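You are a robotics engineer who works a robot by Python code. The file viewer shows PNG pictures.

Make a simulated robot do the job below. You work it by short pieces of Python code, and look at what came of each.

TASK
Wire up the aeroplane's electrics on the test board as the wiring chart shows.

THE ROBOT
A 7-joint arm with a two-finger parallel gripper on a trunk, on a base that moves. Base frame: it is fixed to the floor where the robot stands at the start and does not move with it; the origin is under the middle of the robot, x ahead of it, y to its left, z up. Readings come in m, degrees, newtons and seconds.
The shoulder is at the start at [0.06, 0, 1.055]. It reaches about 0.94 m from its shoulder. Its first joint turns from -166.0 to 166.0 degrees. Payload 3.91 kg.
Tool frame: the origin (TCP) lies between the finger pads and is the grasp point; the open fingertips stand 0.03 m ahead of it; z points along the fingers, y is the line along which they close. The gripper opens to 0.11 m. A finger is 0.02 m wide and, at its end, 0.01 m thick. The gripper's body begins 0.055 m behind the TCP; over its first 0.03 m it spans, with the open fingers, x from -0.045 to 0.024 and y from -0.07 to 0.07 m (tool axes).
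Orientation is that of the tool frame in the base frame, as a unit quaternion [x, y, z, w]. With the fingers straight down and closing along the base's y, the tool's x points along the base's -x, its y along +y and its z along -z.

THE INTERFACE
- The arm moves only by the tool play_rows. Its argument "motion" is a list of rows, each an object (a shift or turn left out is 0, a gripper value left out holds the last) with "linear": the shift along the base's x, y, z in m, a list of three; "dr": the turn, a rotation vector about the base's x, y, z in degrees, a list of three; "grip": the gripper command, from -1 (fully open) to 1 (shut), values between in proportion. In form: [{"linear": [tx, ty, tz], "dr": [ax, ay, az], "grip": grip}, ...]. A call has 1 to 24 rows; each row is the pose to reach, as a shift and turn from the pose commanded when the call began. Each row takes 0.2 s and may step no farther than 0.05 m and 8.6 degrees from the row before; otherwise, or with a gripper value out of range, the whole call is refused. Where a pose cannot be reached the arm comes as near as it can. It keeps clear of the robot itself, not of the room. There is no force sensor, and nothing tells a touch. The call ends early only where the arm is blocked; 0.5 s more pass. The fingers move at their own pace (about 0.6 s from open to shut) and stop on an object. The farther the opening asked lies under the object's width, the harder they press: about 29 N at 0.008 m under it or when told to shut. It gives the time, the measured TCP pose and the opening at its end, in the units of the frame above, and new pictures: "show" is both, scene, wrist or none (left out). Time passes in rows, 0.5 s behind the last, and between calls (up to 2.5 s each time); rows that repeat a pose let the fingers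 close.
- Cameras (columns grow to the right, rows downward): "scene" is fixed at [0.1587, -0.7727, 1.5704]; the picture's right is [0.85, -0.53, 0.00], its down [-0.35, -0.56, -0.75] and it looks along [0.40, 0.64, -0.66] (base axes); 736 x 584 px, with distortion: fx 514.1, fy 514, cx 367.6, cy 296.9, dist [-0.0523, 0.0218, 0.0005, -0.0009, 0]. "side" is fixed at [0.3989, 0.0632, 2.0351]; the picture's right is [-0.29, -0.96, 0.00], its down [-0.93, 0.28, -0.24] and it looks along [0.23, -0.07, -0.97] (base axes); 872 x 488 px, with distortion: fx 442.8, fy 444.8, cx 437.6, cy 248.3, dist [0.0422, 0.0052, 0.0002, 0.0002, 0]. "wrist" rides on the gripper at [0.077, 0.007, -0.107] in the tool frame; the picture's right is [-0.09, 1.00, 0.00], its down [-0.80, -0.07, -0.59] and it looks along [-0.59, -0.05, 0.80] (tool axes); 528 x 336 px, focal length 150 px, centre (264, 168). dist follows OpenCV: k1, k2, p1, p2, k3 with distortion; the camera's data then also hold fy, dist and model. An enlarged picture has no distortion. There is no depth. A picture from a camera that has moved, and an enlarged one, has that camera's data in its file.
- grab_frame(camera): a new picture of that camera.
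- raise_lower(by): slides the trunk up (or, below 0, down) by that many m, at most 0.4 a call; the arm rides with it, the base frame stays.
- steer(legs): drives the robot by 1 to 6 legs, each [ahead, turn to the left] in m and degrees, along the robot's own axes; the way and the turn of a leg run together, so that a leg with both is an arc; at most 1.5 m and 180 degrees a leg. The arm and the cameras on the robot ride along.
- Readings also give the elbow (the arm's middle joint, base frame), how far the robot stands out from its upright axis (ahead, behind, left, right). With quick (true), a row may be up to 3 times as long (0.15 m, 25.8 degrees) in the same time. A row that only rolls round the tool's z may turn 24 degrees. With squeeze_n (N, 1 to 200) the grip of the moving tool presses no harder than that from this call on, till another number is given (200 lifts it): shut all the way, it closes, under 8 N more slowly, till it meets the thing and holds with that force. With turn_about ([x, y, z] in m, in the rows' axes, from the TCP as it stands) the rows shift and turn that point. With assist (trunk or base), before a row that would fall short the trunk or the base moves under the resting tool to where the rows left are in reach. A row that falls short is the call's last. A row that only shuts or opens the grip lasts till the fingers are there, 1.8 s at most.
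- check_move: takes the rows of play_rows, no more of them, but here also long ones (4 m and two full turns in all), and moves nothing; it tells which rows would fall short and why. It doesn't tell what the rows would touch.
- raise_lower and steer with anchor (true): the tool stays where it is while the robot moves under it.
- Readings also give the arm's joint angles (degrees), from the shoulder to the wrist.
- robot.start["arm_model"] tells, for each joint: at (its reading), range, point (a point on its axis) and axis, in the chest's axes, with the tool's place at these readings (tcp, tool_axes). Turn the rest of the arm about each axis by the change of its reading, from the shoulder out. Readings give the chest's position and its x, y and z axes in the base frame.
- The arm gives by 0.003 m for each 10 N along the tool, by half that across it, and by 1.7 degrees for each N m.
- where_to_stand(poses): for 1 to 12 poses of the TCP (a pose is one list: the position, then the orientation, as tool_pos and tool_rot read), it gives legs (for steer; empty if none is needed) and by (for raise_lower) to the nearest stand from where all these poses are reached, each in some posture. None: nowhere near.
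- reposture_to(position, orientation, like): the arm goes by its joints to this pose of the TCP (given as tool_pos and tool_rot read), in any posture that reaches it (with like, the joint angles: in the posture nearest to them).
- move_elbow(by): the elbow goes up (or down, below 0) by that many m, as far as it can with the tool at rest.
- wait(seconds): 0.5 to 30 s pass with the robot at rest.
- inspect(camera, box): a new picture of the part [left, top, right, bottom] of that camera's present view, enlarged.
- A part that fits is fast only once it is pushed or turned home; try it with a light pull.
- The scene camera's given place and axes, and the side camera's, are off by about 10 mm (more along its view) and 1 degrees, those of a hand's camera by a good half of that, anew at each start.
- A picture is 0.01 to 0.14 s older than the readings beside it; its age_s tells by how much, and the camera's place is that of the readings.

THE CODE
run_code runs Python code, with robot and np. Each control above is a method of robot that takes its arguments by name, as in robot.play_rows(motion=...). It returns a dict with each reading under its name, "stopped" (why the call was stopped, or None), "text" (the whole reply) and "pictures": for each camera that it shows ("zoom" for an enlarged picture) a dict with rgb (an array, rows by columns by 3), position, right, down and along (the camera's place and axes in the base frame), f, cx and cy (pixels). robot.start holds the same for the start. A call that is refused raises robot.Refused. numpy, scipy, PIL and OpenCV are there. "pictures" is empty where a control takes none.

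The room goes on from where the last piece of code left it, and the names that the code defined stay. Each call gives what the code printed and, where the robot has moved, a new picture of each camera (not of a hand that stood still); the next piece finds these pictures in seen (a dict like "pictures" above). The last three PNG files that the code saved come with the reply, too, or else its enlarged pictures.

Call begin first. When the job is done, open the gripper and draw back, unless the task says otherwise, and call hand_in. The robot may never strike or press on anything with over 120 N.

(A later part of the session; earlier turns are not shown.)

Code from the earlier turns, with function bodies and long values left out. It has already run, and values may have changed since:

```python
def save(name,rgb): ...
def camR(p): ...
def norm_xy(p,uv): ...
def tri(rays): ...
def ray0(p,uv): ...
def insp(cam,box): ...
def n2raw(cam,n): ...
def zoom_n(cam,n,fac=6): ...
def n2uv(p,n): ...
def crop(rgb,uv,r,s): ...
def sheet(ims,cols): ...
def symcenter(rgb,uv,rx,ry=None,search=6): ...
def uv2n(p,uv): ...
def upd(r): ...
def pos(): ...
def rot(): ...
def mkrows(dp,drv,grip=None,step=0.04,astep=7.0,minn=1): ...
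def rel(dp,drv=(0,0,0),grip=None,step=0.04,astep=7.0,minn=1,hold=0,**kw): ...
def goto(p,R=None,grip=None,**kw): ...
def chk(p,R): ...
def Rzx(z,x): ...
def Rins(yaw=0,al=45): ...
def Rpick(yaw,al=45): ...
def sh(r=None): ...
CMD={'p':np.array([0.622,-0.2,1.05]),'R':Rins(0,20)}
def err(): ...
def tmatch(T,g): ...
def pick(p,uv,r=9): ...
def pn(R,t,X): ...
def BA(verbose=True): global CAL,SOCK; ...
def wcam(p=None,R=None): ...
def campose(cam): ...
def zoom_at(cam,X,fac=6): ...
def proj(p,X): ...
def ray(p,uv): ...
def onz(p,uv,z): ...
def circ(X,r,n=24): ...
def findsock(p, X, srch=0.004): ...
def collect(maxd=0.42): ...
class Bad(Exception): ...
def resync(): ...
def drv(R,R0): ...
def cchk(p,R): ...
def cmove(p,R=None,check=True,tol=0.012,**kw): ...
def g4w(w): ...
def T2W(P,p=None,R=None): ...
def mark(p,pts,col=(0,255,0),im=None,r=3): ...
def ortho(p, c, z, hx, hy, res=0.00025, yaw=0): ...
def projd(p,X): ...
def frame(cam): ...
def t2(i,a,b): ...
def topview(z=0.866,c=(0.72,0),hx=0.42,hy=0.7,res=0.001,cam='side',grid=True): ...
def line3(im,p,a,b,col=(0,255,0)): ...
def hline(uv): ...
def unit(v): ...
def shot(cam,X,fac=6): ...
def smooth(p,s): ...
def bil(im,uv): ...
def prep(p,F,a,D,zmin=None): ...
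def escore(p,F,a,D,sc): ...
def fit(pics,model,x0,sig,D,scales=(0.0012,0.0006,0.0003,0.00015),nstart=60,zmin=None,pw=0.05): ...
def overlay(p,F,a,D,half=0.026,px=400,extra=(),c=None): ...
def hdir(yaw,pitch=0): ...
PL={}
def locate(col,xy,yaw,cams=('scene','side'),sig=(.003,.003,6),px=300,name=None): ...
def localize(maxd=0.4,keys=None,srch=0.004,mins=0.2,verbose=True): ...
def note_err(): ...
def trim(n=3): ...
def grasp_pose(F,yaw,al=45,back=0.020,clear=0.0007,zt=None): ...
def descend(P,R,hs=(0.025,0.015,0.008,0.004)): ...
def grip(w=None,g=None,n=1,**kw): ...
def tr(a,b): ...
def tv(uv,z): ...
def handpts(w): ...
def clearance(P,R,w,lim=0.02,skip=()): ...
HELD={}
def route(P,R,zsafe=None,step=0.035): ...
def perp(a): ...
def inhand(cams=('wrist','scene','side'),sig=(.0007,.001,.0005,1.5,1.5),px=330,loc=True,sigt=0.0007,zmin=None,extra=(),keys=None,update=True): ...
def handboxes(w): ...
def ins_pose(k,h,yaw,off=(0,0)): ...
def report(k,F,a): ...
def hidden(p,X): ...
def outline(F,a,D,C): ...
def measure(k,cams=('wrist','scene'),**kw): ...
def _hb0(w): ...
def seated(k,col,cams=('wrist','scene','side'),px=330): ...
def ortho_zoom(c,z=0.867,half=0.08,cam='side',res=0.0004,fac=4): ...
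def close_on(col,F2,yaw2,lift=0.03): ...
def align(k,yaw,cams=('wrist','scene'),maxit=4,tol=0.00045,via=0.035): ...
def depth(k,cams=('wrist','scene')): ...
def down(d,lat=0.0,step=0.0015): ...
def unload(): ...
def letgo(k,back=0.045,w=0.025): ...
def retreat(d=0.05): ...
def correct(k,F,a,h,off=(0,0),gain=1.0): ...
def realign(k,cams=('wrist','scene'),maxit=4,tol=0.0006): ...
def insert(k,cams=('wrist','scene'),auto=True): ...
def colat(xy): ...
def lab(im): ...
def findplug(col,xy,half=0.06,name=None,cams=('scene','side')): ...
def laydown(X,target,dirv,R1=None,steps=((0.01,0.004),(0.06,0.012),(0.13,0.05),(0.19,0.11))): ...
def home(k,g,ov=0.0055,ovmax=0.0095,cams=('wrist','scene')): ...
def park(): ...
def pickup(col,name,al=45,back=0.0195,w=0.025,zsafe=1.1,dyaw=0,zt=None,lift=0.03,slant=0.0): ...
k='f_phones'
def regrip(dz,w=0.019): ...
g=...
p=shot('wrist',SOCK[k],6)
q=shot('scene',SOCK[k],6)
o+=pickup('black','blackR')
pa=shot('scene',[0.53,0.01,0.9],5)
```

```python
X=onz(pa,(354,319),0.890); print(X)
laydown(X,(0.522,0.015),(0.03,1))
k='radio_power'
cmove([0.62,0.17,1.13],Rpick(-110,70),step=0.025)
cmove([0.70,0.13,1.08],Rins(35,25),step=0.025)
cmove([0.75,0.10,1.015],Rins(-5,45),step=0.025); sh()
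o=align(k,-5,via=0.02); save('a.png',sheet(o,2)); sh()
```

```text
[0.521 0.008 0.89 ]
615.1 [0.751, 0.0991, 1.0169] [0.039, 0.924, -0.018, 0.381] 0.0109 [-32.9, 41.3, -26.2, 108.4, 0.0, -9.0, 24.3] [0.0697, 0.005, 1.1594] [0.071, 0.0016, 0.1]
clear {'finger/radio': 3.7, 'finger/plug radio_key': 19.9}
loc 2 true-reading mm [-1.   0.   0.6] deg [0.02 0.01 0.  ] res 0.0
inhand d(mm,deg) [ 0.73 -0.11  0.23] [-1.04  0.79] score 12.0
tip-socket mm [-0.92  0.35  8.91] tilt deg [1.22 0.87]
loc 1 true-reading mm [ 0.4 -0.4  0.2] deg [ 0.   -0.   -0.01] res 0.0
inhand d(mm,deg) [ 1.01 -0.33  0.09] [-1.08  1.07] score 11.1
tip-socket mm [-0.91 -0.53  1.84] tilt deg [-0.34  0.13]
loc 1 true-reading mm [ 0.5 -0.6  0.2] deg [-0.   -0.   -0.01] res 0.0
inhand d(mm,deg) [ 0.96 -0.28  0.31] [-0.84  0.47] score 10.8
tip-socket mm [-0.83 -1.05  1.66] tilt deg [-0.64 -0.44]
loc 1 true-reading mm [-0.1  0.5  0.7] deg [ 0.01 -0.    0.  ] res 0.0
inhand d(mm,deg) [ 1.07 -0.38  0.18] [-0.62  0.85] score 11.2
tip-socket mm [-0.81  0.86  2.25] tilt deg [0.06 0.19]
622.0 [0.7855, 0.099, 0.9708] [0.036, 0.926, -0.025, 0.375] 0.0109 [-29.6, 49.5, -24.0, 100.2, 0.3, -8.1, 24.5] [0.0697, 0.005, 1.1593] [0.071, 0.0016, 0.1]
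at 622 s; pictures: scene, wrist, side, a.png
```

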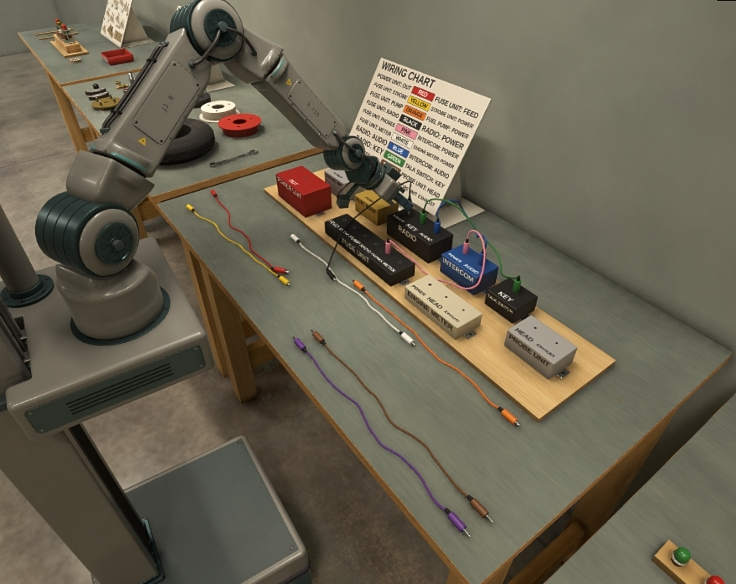

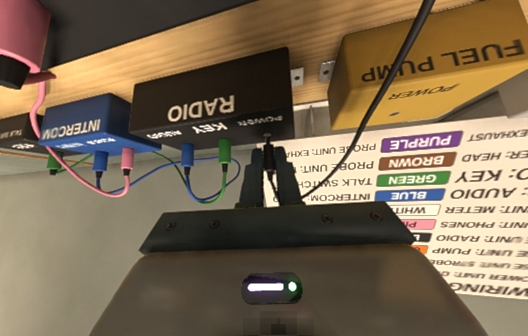

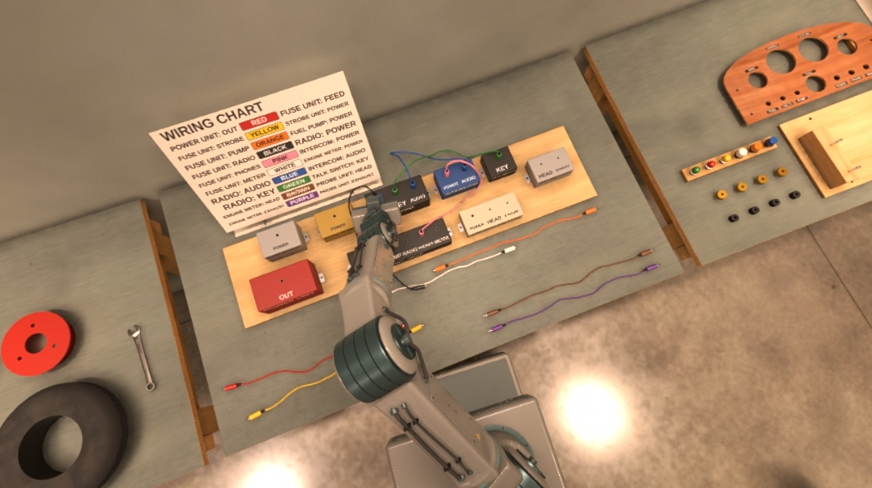

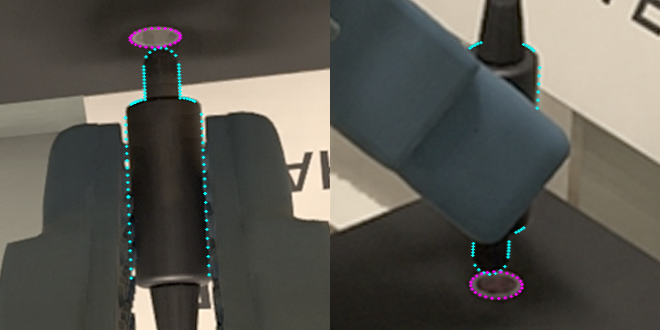

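```python
def finish(k,tol=0.0009,cams=('wrist','scene')):
    F,a=HELD['last']; T=F+a*HELD['D']['pl']-SOCK[k]
    if np.linalg.norm(T[:2])>tol:
        correct(k,F,a,0.002); o=realign(k,cams,tol=0.0007); F,a=HELD['last']; T=F+a*HELD['D']['pl']-SOCK[k]
    if np.linalg.norm(T[:2])>tol+0.0002: print('not aligned'); save('a.png',sheet(o,2)); return 1
    g,o=insert(k,cams); save('a.png',sheet(o,4)); return g
g=finish(k)
```

```text
loc 1 true-reading mm [-0.  -0.2 -0.4] deg [-0.01  0.    0.  ] res 0.0
inhand d(mm,deg) [ 0.14  0.04 -0.05] [-0.19  0.17] score 11.5
tip-socket mm [-0.31 -0.27  2.06] tilt deg [0.26 0.32]
loc 1 true-reading mm [-0.1 -0.4 -1. ] deg [-0.02  0.    0.  ] res 0.0
inhand d(mm,deg) [0.15 0.09 0.  ] [-0.46  0.04] score 8.8
  shoulder above face mm 6.12 lateral [0.1 0.3] err [-1.8 -0.9  1.6]
  entered mm 3.4 of 5.5
loc 1 true-reading mm [ 0.2 -0.4 -0.3] deg [-0.01 -0.   -0.  ] res 0.0
inhand d(mm,deg) [-0.1  -0.56  0.01] [-0.06 -0.07] score 5.5
  shoulder above face mm -0.02 lateral [ 0.1 -0.2] err [-3.9 -1.3  5.9]
SEATED radio_power black shoulder above face mm -0.65 xy [0.13 0.03] tilt [-0.7 -0.9] score 15.3
at 632 s; pictures: scene, wrist, side, a.png
```

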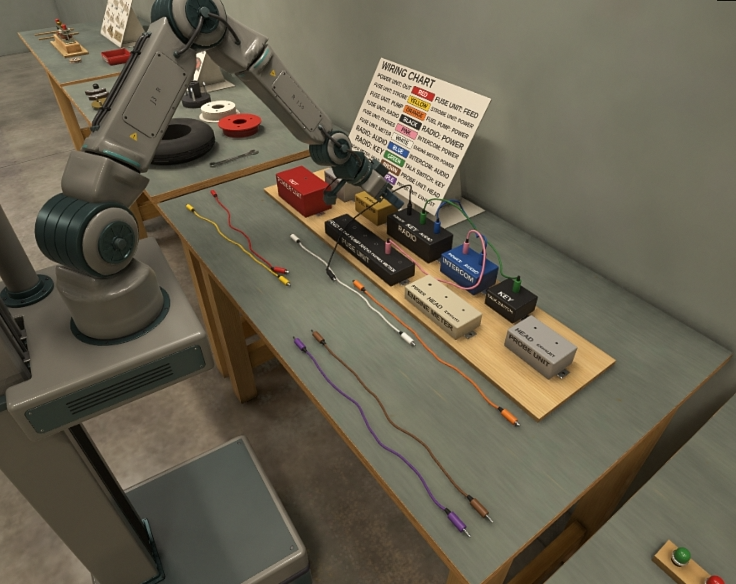

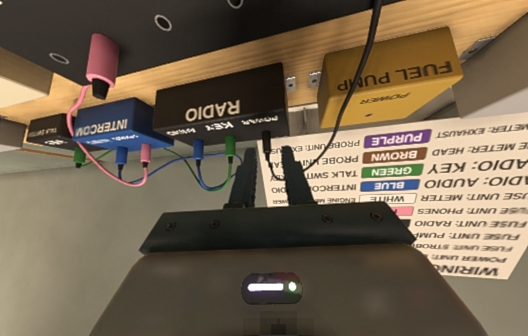

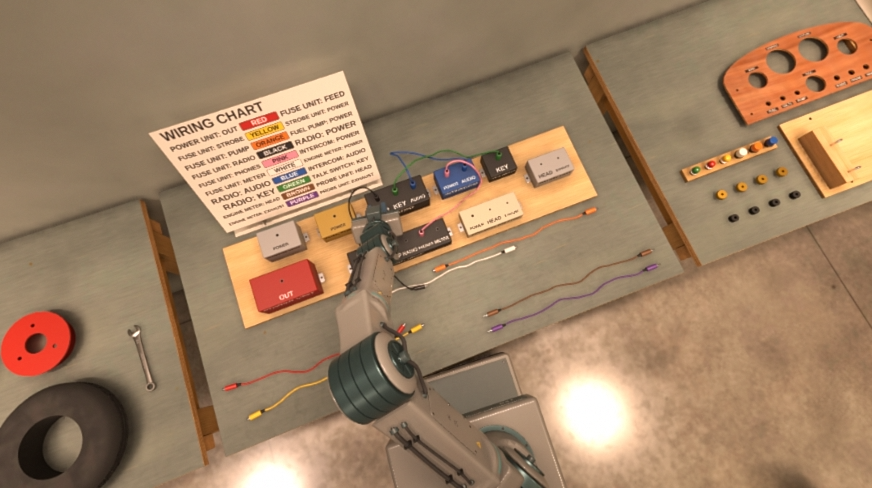

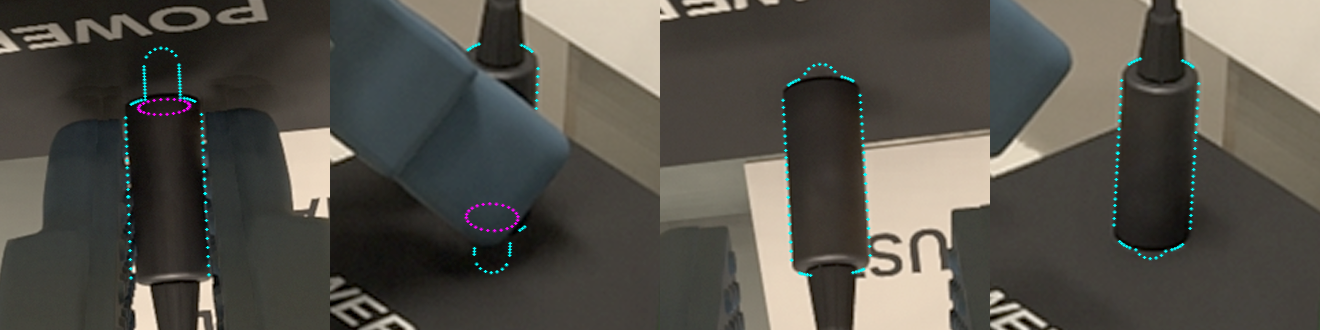

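```python
retreat(0.05); park()
save('a.png',sheet([ortho_zoom((0.57,0.07)),shot('scene',[0.57,0.07,0.867],6)['rgb'][92:493,118:618]],2))
```

```text
parked [54.3, 6.7, -3.1, 100.5, 3.7, 68.9, -38.5]
at 640 s; pictures: scene, wrist, side, a.png
```

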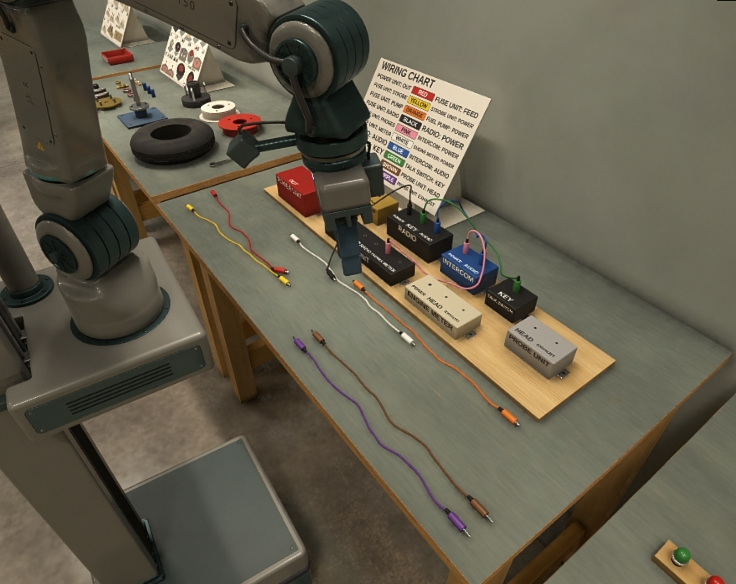

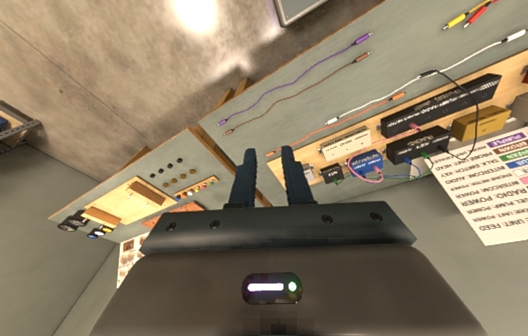

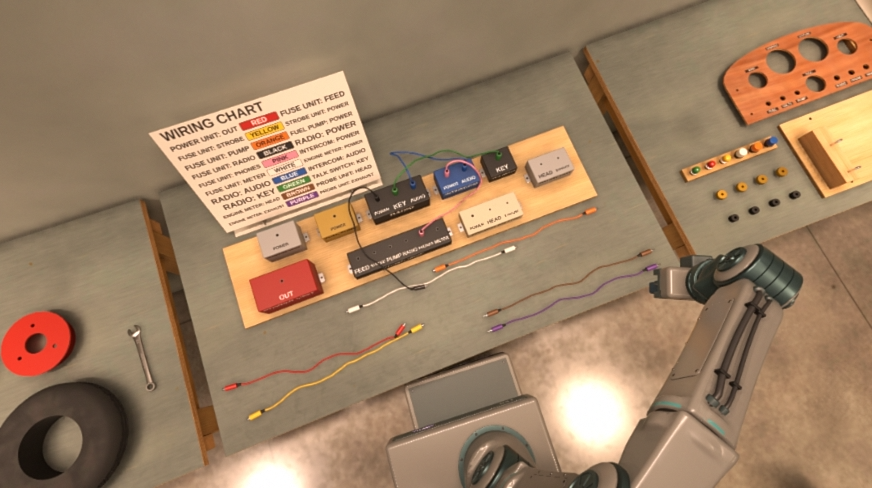

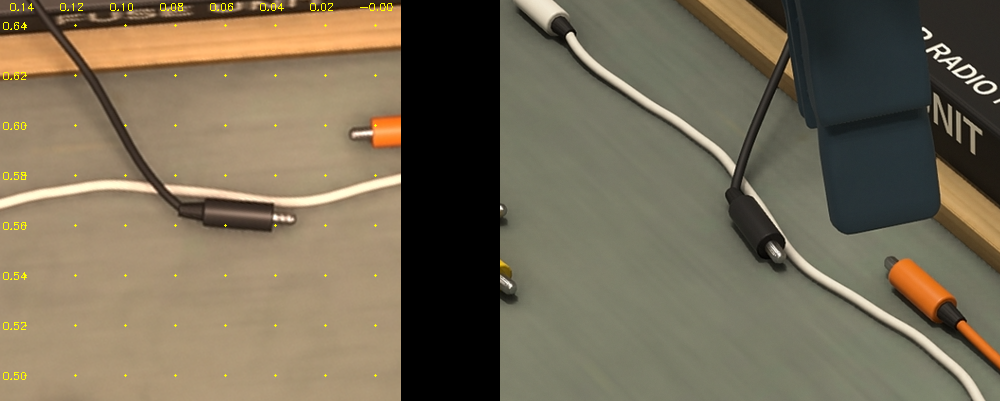

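```python
o=locate('black',(0.5632,0.041),-94,cams=['side'],name='black',sig=(.001,.0015,3),px=330)[2]
def slide(col,name,d,clear=0.005,back=0.016,w=0.020,dyaw=0):
    F,yaw=PL[name]; P,R=grasp_pose(F,yaw,back=back,clear=clear); print(clearance(P,R,w))
    grip(w=w); route(P+[0,0,0.06],R,1.12); cmove(P+[0,0,0.04],R,hold=2); cmove(P+[0,0,0.03],R,hold=3); note_err(); trim(1)
    print(descend(P,R,hs=(0.018,0.01,0.004))); grip(w=0.0135)
    G=F-back*hdir(yaw)+np.r_[d,0]; P2,R2=grasp_pose(G+back*hdir(yaw+dyaw),yaw+dyaw,back=back,clear=clear)
    cmove(P2,R2,step=0.004,astep=4,hold=2); grip(w=0.023); cmove(P2+[0,0,0.03],step=0.01,hold=3)
    return locate(col,G+back*hdir(yaw+dyaw),yaw+dyaw,cams=['wrist'],name=name,sig=(.003,.003,6),px=330)[2]
o+=slide('black','black',(-0.024,0.003))
save('a.png',sheet(o+[shot('wrist',PL['black'][0],2.5)['rgb']],3))
```

```text
black [0.563  0.0408 0.8667] -94.9 8.9
{'finger/table': 5.0, 'body/fuse': 13.8}
(array([-0.1,  1. , -1.1]), array([-0.27,  0.43, -0.04]))
black [0.5302 0.0478 0.8667] -107.8 2.9
at 657 s; pictures: scene, wrist, side, a.png
```

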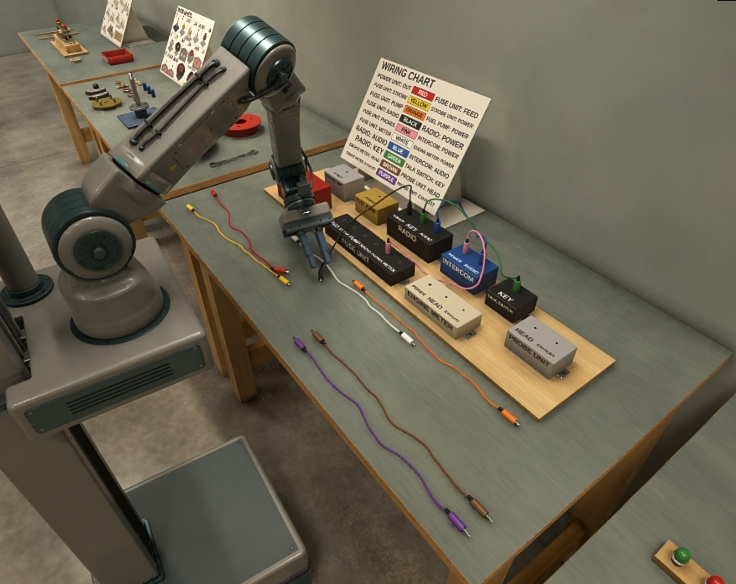

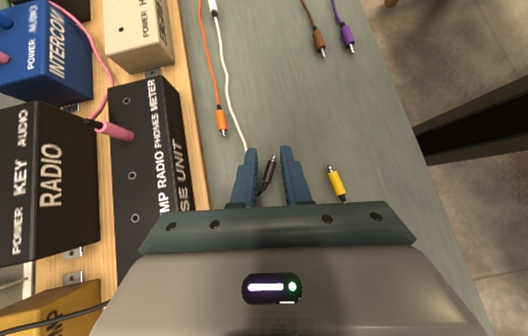

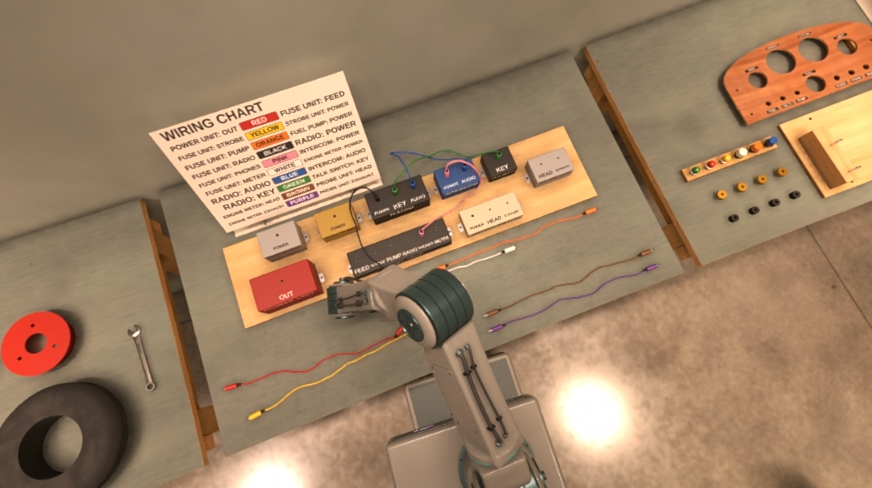

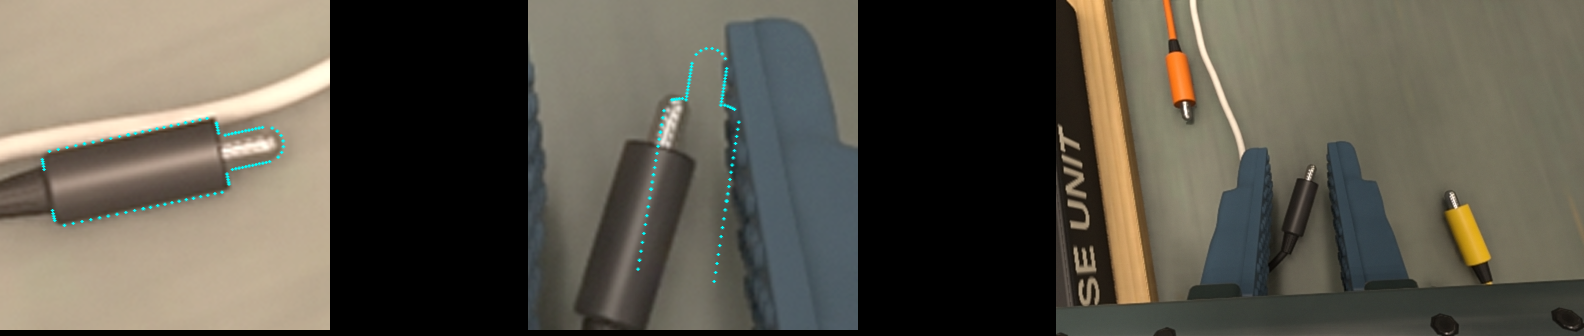

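```python
grip(w=0.06)
o=locate('black',(0.538,0.054),-113,cams=['wrist'],name='black',sig=(.002,.002,4),px=330)[2]
p=shot('wrist',PL['black'][0],2.5); F,yaw=PL['black']; P,R=grasp_pose(F,yaw,back=0.0195); print(clearance(P,R,0.021))
def footprint(P,R,w): return np.array([P+R.apply([-0.01,s*(w/2+t),0.03]) for s in(-1,1) for t in(0,0.005,0.01)])
save('a.png',sheet(o+[mark(p,footprint(P,R,0.021),r=2)],2))
```

```text
black [0.5376 0.0537 0.8667] -115.6 7.0
{'finger/table': 0.7, 'body/fuse': 12.9}
at 657 s; pictures: scene, wrist, side, a.png
```

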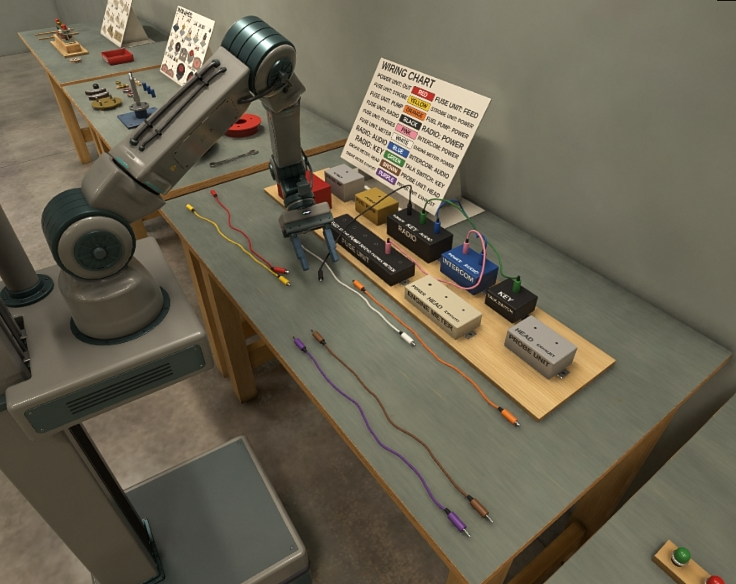

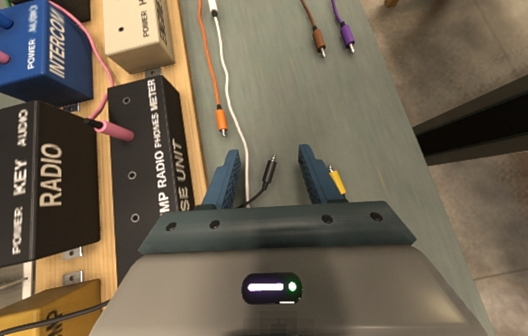

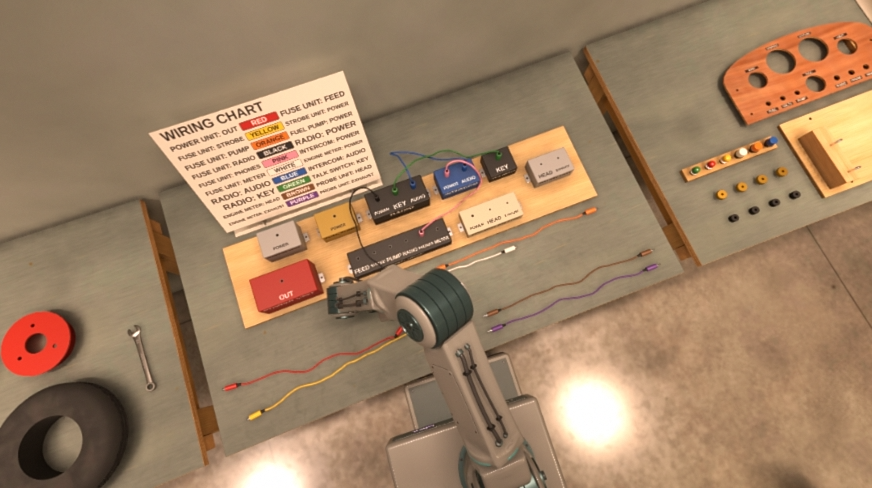

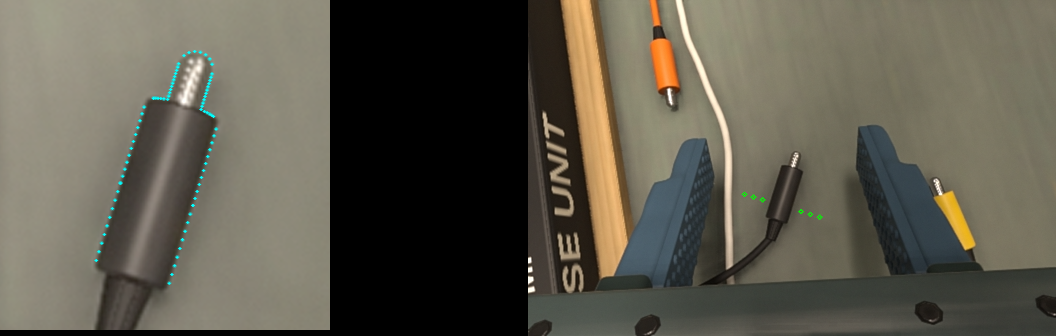

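```python
def pickup(col,name,al=45,back=0.020,w=0.025,zsafe=1.1,dyaw=0,zt=None,lift=0.03,slant=0.0):
    F,yaw=PL[name]
    def plan(F):
        G=F-back*hdir(yaw); F2=G+back*hdir(yaw+dyaw); return (F2,)+grasp_pose(F2,yaw+dyaw,al,back,zt=zt)
    F2,P,R=plan(F); hv=hdir(yaw+dyaw)*slant
    c=clearance(P,R,w); print('clear',c)
    if min(c.values())<0: raise Bad('clearance')
    grip(w=w)
    if np.linalg.norm(CMD['p']-P)>0.07: route(P+[0,0,0.06]+0.02*hv,R,zsafe)
    cmove(P+[0,0,0.045]+0.02*hv,R,hold=2); cmove(P+[0,0,0.035]+0.02*hv,R,hold=3,minn=2); note_err(); trim(1)
    Fw,yw,o=locate(col,F,yaw,cams=['wrist'],name='tmp',sig=(.002,.002,3),px=330); dv=Fw-F; print('wrist-fixed',(dv*1000).round(1))
    if np.linalg.norm(dv)>0.004: save('a.png',o[0]); raise Bad('plug not where expected')
    for i,h in enumerate((0.02,0.011,0.004)):
        cmove(P+[0,0,h]+h*hv,R,hold=3,minn=2); note_err(); trim(i+1 if i<2 else 3)
    cmove(P,R,hold=3,minn=2); print(err())
    Fw,yw,o=locate(col,F,yaw,cams=['wrist'],name='tmp',sig=(.002,.002,4),px=330); da=(Fw-F)@hdir(yaw)+(CMD['p']-pos())@hdir(yaw); print('along shift',round(da*1000,1))
    if abs(da)>0.007: save('a.png',o[0]); raise Bad('plug moved')
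    if abs(da)>0.0013:
        F=F+da*hdir(yaw); F2,P,R=plan(F); cmove(P,R,hold=3,minn=2)
    if w>0.022: grip(w=0.018)
    close_on(col,F2,yaw+dyaw,lift)
    return o+inhand(cams=('wrist','scene'),sig=(.0006,.002,.0005,1,1),update=True)[2]
o=pickup('black','black',w=0.021,dyaw=10); sh()
k='f_radio'
cmove([0.58,0.09,1.04],Rpick(-100,60),step=0.025)
cmove([0.64,0.08,1.10],Rins(30,20),step=0.025)
cmove([0.69,0.06,1.02],Rins(0,45),step=0.025,hold=2); sh()
save('a.png',sheet(o,3)); save('b.png',shot('scene',[0.74,0.1,1.0],3)['rgb'])
```

```text
clear {'finger/table': 0.7, 'body/fuse': 18.9}
black [0.5396 0.0541 0.8667] -115.5 6.6
wrist-fixed [2.  0.4 0. ]
(array([ 0.4, -0.6,  0. ]), array([-0.07,  0.02,  0.07]))
black [0.5394 0.0547 0.8667] -115.1 5.5
along shift -2.0
width 0.011 (array([-1.1,  0.1,  0.8]), array([ 0.04,  0.05, -0.03]))
loc 4 true-reading mm [-1.1 -0.5 -0.2] deg [-0.02  0.   -0.18] res 0.2
inhand d(mm,deg) [-0.87  0.27  0.07] [-0.51  0.73] score 11.0
667.5 [0.5497, 0.0864, 0.9199] [-0.56, 0.735, -0.232, -0.304] 0.011 [-4.1, 56.7, 29.1, 102.0, -55.2, 78.5, -7.0] [0.0696, 0.0032, 1.1587] [0.071, 0.0016, 0.1]
673.3 [0.6906, 0.0608, 1.0228] [0.0, 0.925, 0.002, 0.38] 0.011 [-28.1, 33.5, -24.7, 122.3, -14.5, -18.5, 28.4] [0.0708, 0.0051, 1.1594] [0.071, 0.0016, 0.1]
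at 673 s; pictures: scene, wrist, side, a.png, b.png
```

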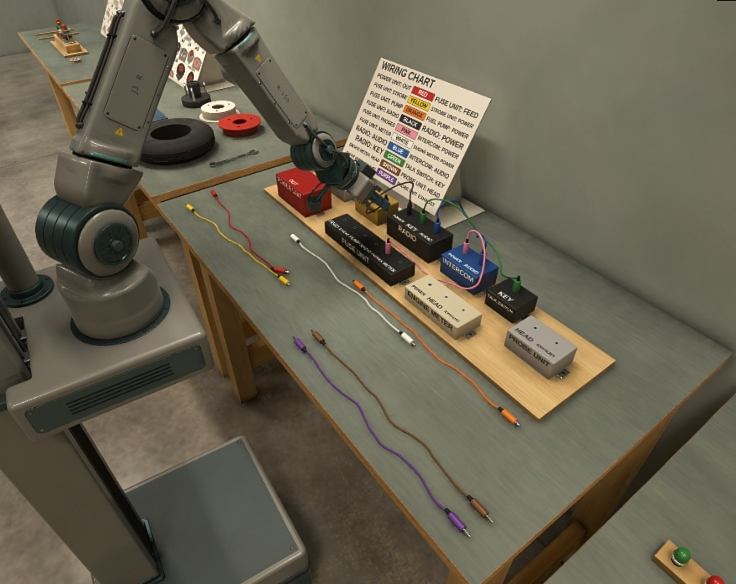

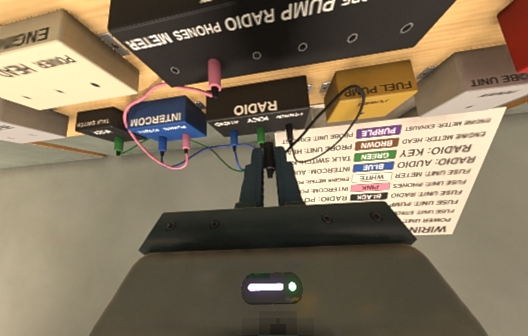

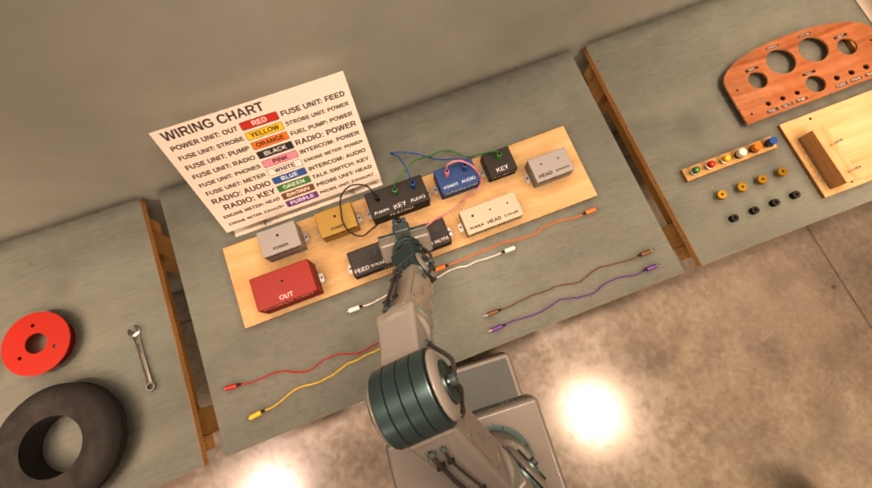

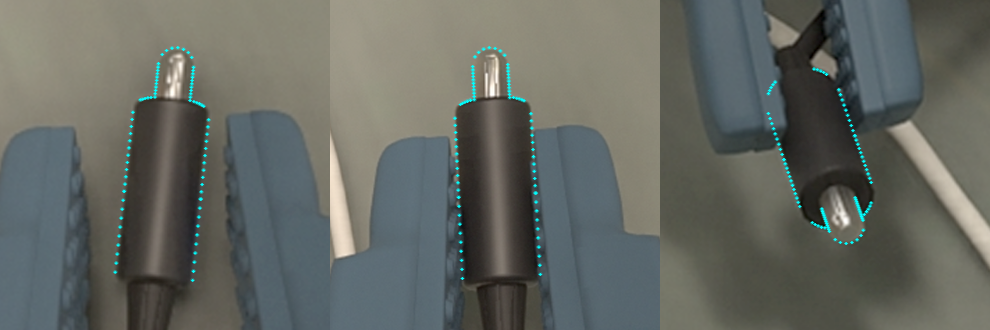

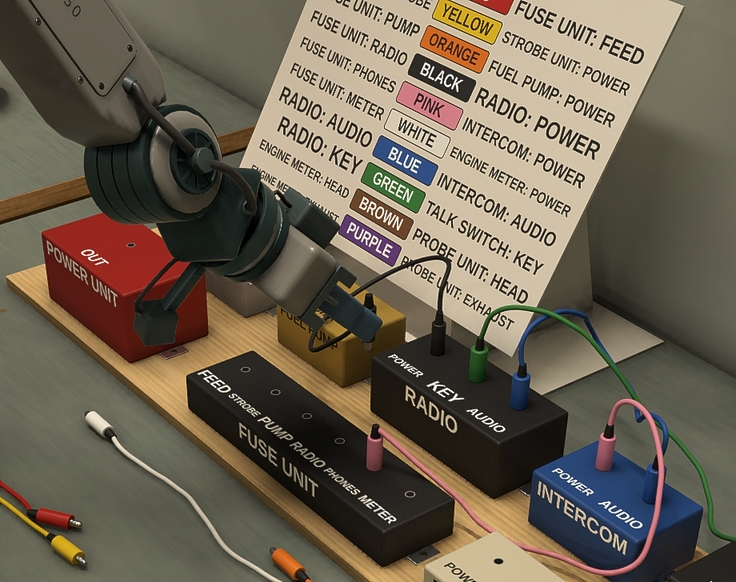

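```python
cmove([0.70,-0.02,1.14],step=0.02)
cmove([0.71,-0.15,1.10],step=0.02)
cmove([0.72,-0.12,1.05],step=0.02,hold=2)
b1=shot('scene',[0.74,0.03,1.0],3)['rgb']
cmove([0.715,-0.02,1.02],step=0.015)
cmove([0.70,0.055,1.0],Rins(-5,45),step=0.015,hold=2)
save('b.png',sheet([b1,shot('scene',[0.74,0.03,1.0],3)['rgb']],2))
```

```text
at 682 s; pictures: scene, wrist, side, b.png
```

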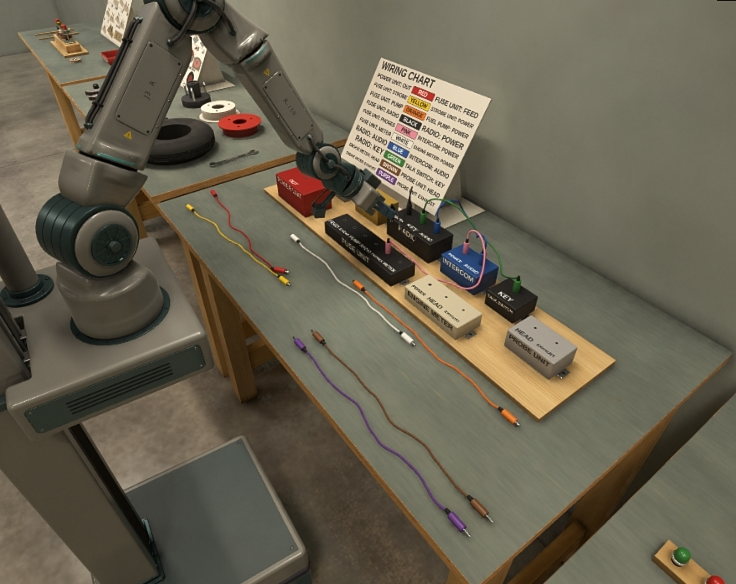

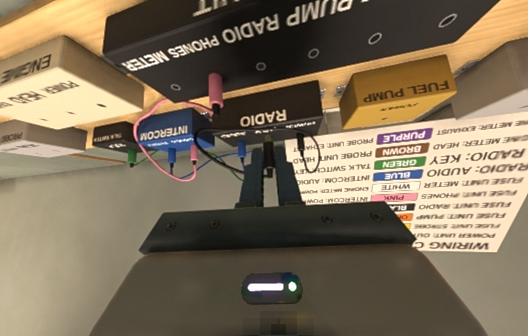

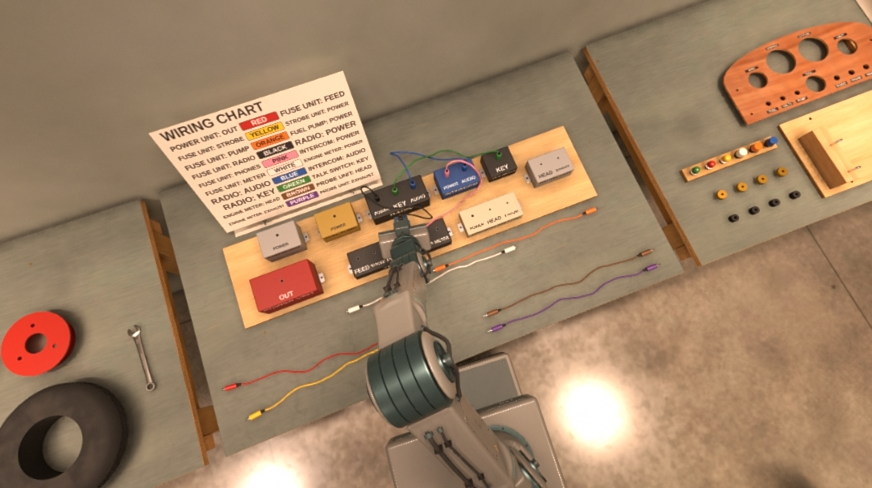

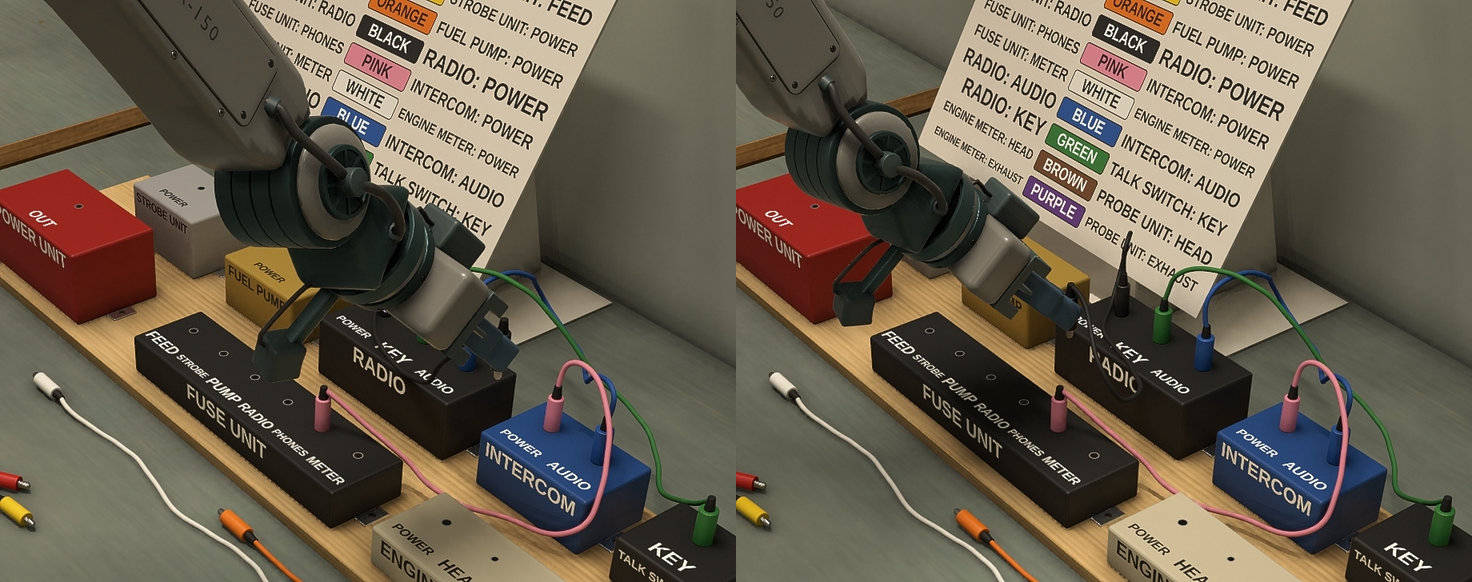

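```python
o=align(k,-5,via=0.02); save('b.png',sheet(o,2))
g=finish(k)
```

```text
clear {'finger/fuse': 5.9, 'finger/plug f_phones': 14.2}
loc 7 true-reading mm [0.  0.2 0.1] deg [-0.03 -0.   -0.13] res 0.3
inhand d(mm,deg) [ 0.03  0.15 -0.4 ] [0.03 0.3 ] score 8.7
tip-socket mm [-0.62 -0.55  9.3 ] tilt deg [-0.1  0.3]
loc 7 true-reading mm [ 1.1 -0.8 -1.2] deg [-0.04 -0.01 -0.13] res 0.3
inhand d(mm,deg) [ 0.29  0.22 -0.53] [-0.5   0.53] score 8.8
tip-socket mm [0.66 0.04 2.88] tilt deg [0.45 0.47]
loc 7 true-reading mm [ 0.1 -0.   0.4] deg [-0.04 -0.   -0.13] res 0.2
inhand d(mm,deg) [ 0.26  0.18 -0.46] [-0.31  0.31] score 8.5
tip-socket mm [-0.18  0.7   3.92] tilt deg [0.24 0.27]
loc 7 true-reading mm [0.3 0.1 0.1] deg [0.04 0.   0.08] res 0.1
inhand d(mm,deg) [-0.13  0.39  0.33] [ 0.24 -1.07] score 8.4
tip-socket mm [ 0.55 -0.02  2.01] tilt deg [-0.72 -1.49]
loc 6 true-reading mm [ 0.4  0.6 -1. ] deg [-0.04 -0.   -0.07] res 0.2
inhand d(mm,deg) [ 0.   -0.09  0.03] [ 0.56 -0.05] score 8.2
  shoulder above face mm 5.69 lateral [0.1 0.3] err [-0.  -0.2  4.1]
  entered mm 3.8 of 5.5
loc 6 true-reading mm [-0.5  0.7  0.8] deg [0.09 0.01 0.16] res 0.7
inhand d(mm,deg) [-0.13 -0.71 -0.17] [ 0.24 -0.07] score 6.4
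  shoulder above face mm -0.12 lateral [ 1.1 -0.1] err [-0.3 -0.3  7.2]
SEATED f_radio black shoulder above face mm -0.52 xy [0.12 0.11] tilt [-1.   0.5] score 11.8
at 698 s; pictures: scene, wrist, side, b.png, a.png
```

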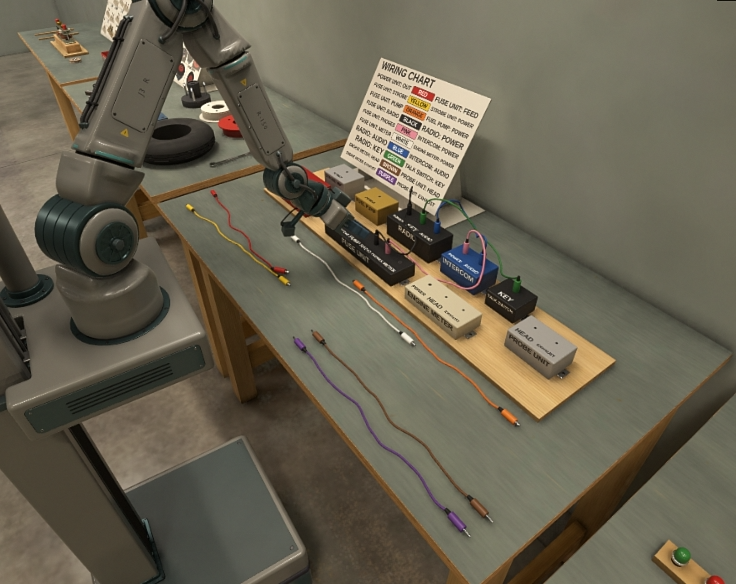

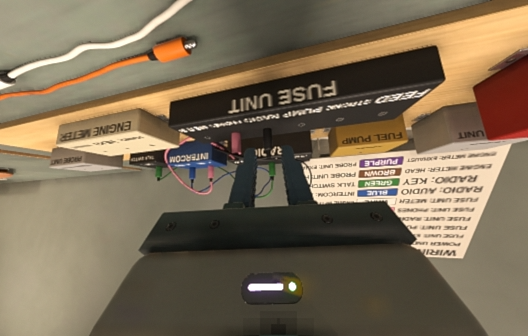

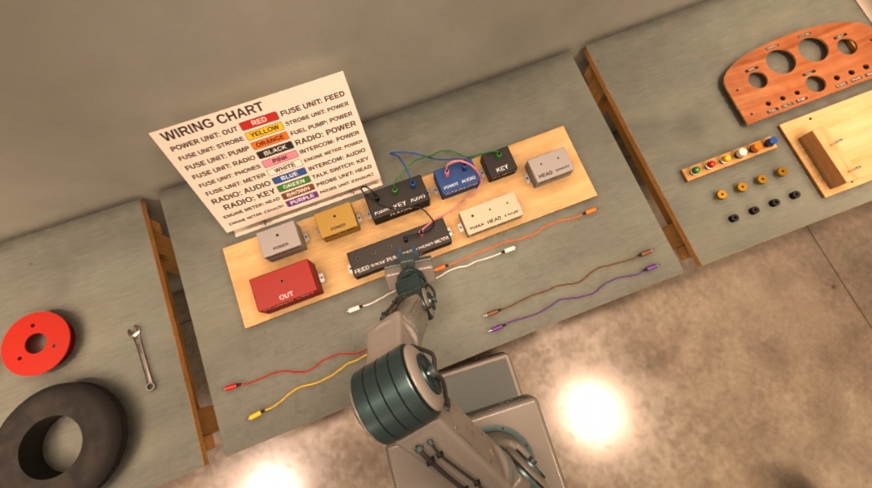

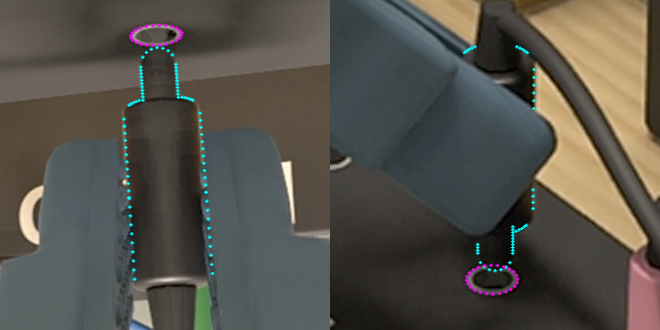

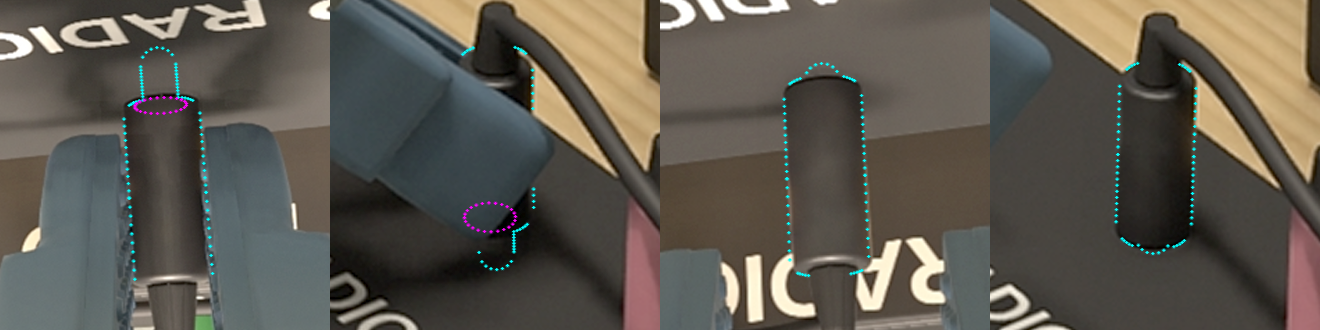

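```python
retreat(0.04); park()
o=locate('orange',(0.632,-0.468),-87,name='orangeR',px=330,cams=['scene'])[2]
o+=pickup('orange','orangeR')
cmove([0.63,-0.37,1.05],Rpick(-85,42),step=0.025)
cmove([0.615,-0.27,1.18],Rpick(-85,40),step=0.025)
cmove([0.605,-0.14,1.28],Rpick(-85,40),step=0.02)
cmove([0.60,-0.07,1.39],Rpick(-85,40),step=0.015); sh()
for yw,al in [(-85,40),(-85,60),(-60,50),(-70,70)]: print(yw,al,cchk([0.525,0.31,1.33],Rpick(yw,al)))
save('a.png',sheet(o,4))
```

```text
parked [57.9, 6.7, 1.2, 100.4, 3.0, 68.8, -37.7]
orange [ 0.6324 -0.4676  0.8667] -85.8 9.9
clear {'finger/board': 5.1, 'finger/table': 0.7}
orange [ 0.6336 -0.4664  0.8667] -85.6 8.8
wrist-fixed [1.2 1.2 0. ]
(array([ 0.9,  0.3, -1.4]), array([ 0.07, -0.01, -0.02]))
orange [ 0.6346 -0.4662  0.8667] -85.9 8.5
along shift -1.0
width 0.0108 (array([ 0.9, -0.1, -1.6]), array([-0.11,  0.02,  0.06]))
inhand d(mm,deg) [ 0.78 -0.68 -0.12] [0.18 0.3 ] score 12.4
731.9 [0.6001, -0.0692, 1.3903] [0.67, -0.61, 0.31, 0.286] 0.0108 [2.8, 11.7, 15.8, 85.1, -52.6, 92.0, -80.2] [0.0698, 0.0035, 1.1598] [0.071, 0.0016, 0.1]
-85 40 every row is in reach
-85 60 every row is in reach
-60 50 every row is in reach
-70 70 every row is in reach
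at 732 s; pictures: scene, wrist, side, a.png
```

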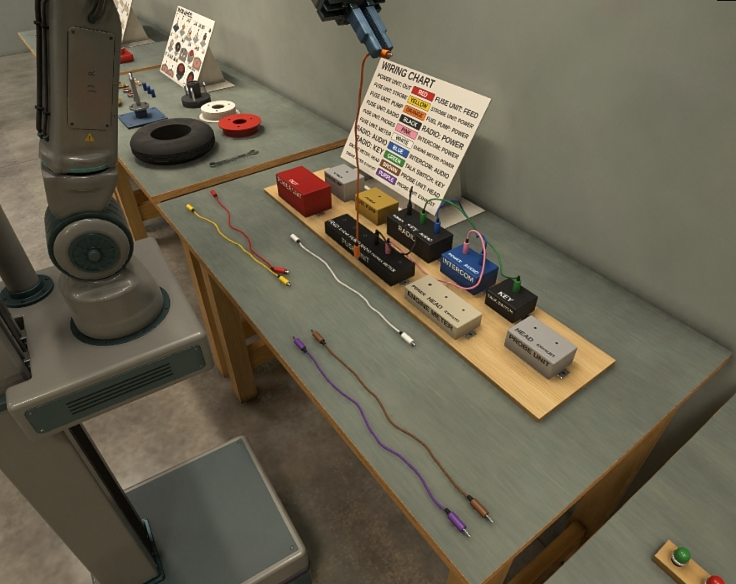

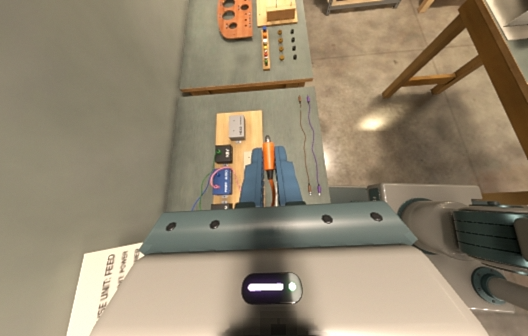

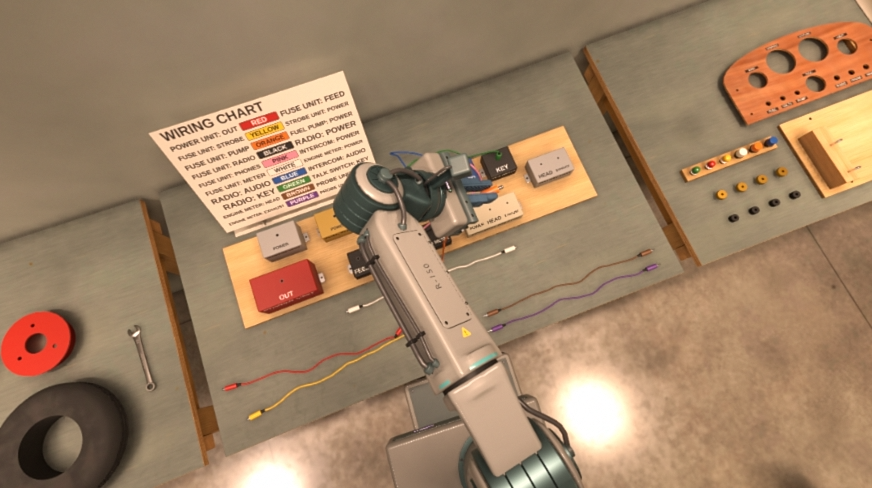

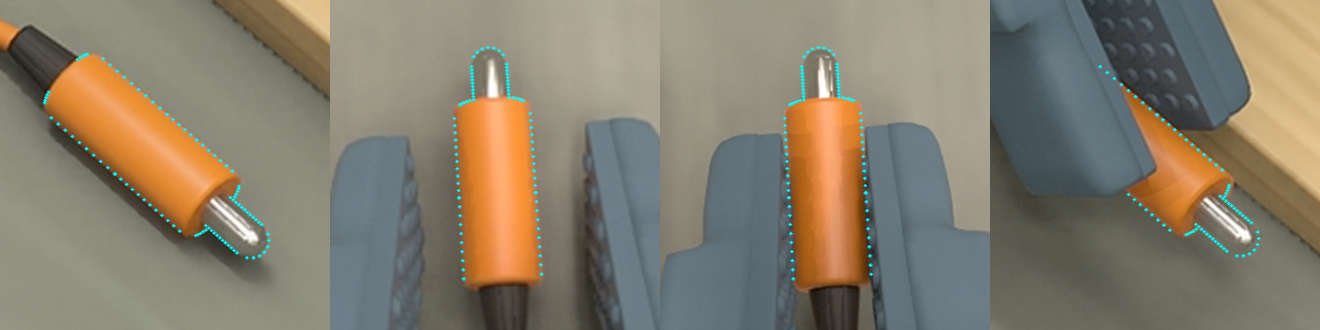

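```python
cmove([0.54,0.10,1.39],step=0.012)
cmove([0.52,0.30,1.38],step=0.012)
cmove([0.52,0.30,1.34],step=0.01); upd(robot.wait(seconds=8)); sh()
pa=shot('scene',[0.52,0.33,0.9],5); pb=shot('side',[0.52,0.33,0.9],5); save('b.png',sheet([pa['rgb'],pb['rgb']],2))
```

```text
749.9 [0.5202, 0.3009, 1.3412] [0.668, -0.61, 0.314, 0.287] 0.0108 [-82.8, 50.2, -76.3, 61.1, -1.9, 109.6, -85.0] [0.0699, 0.0046, 1.1576] [0.071, 0.0016, 0.1]
at 750 s; pictures: scene, wrist, side, b.png
```

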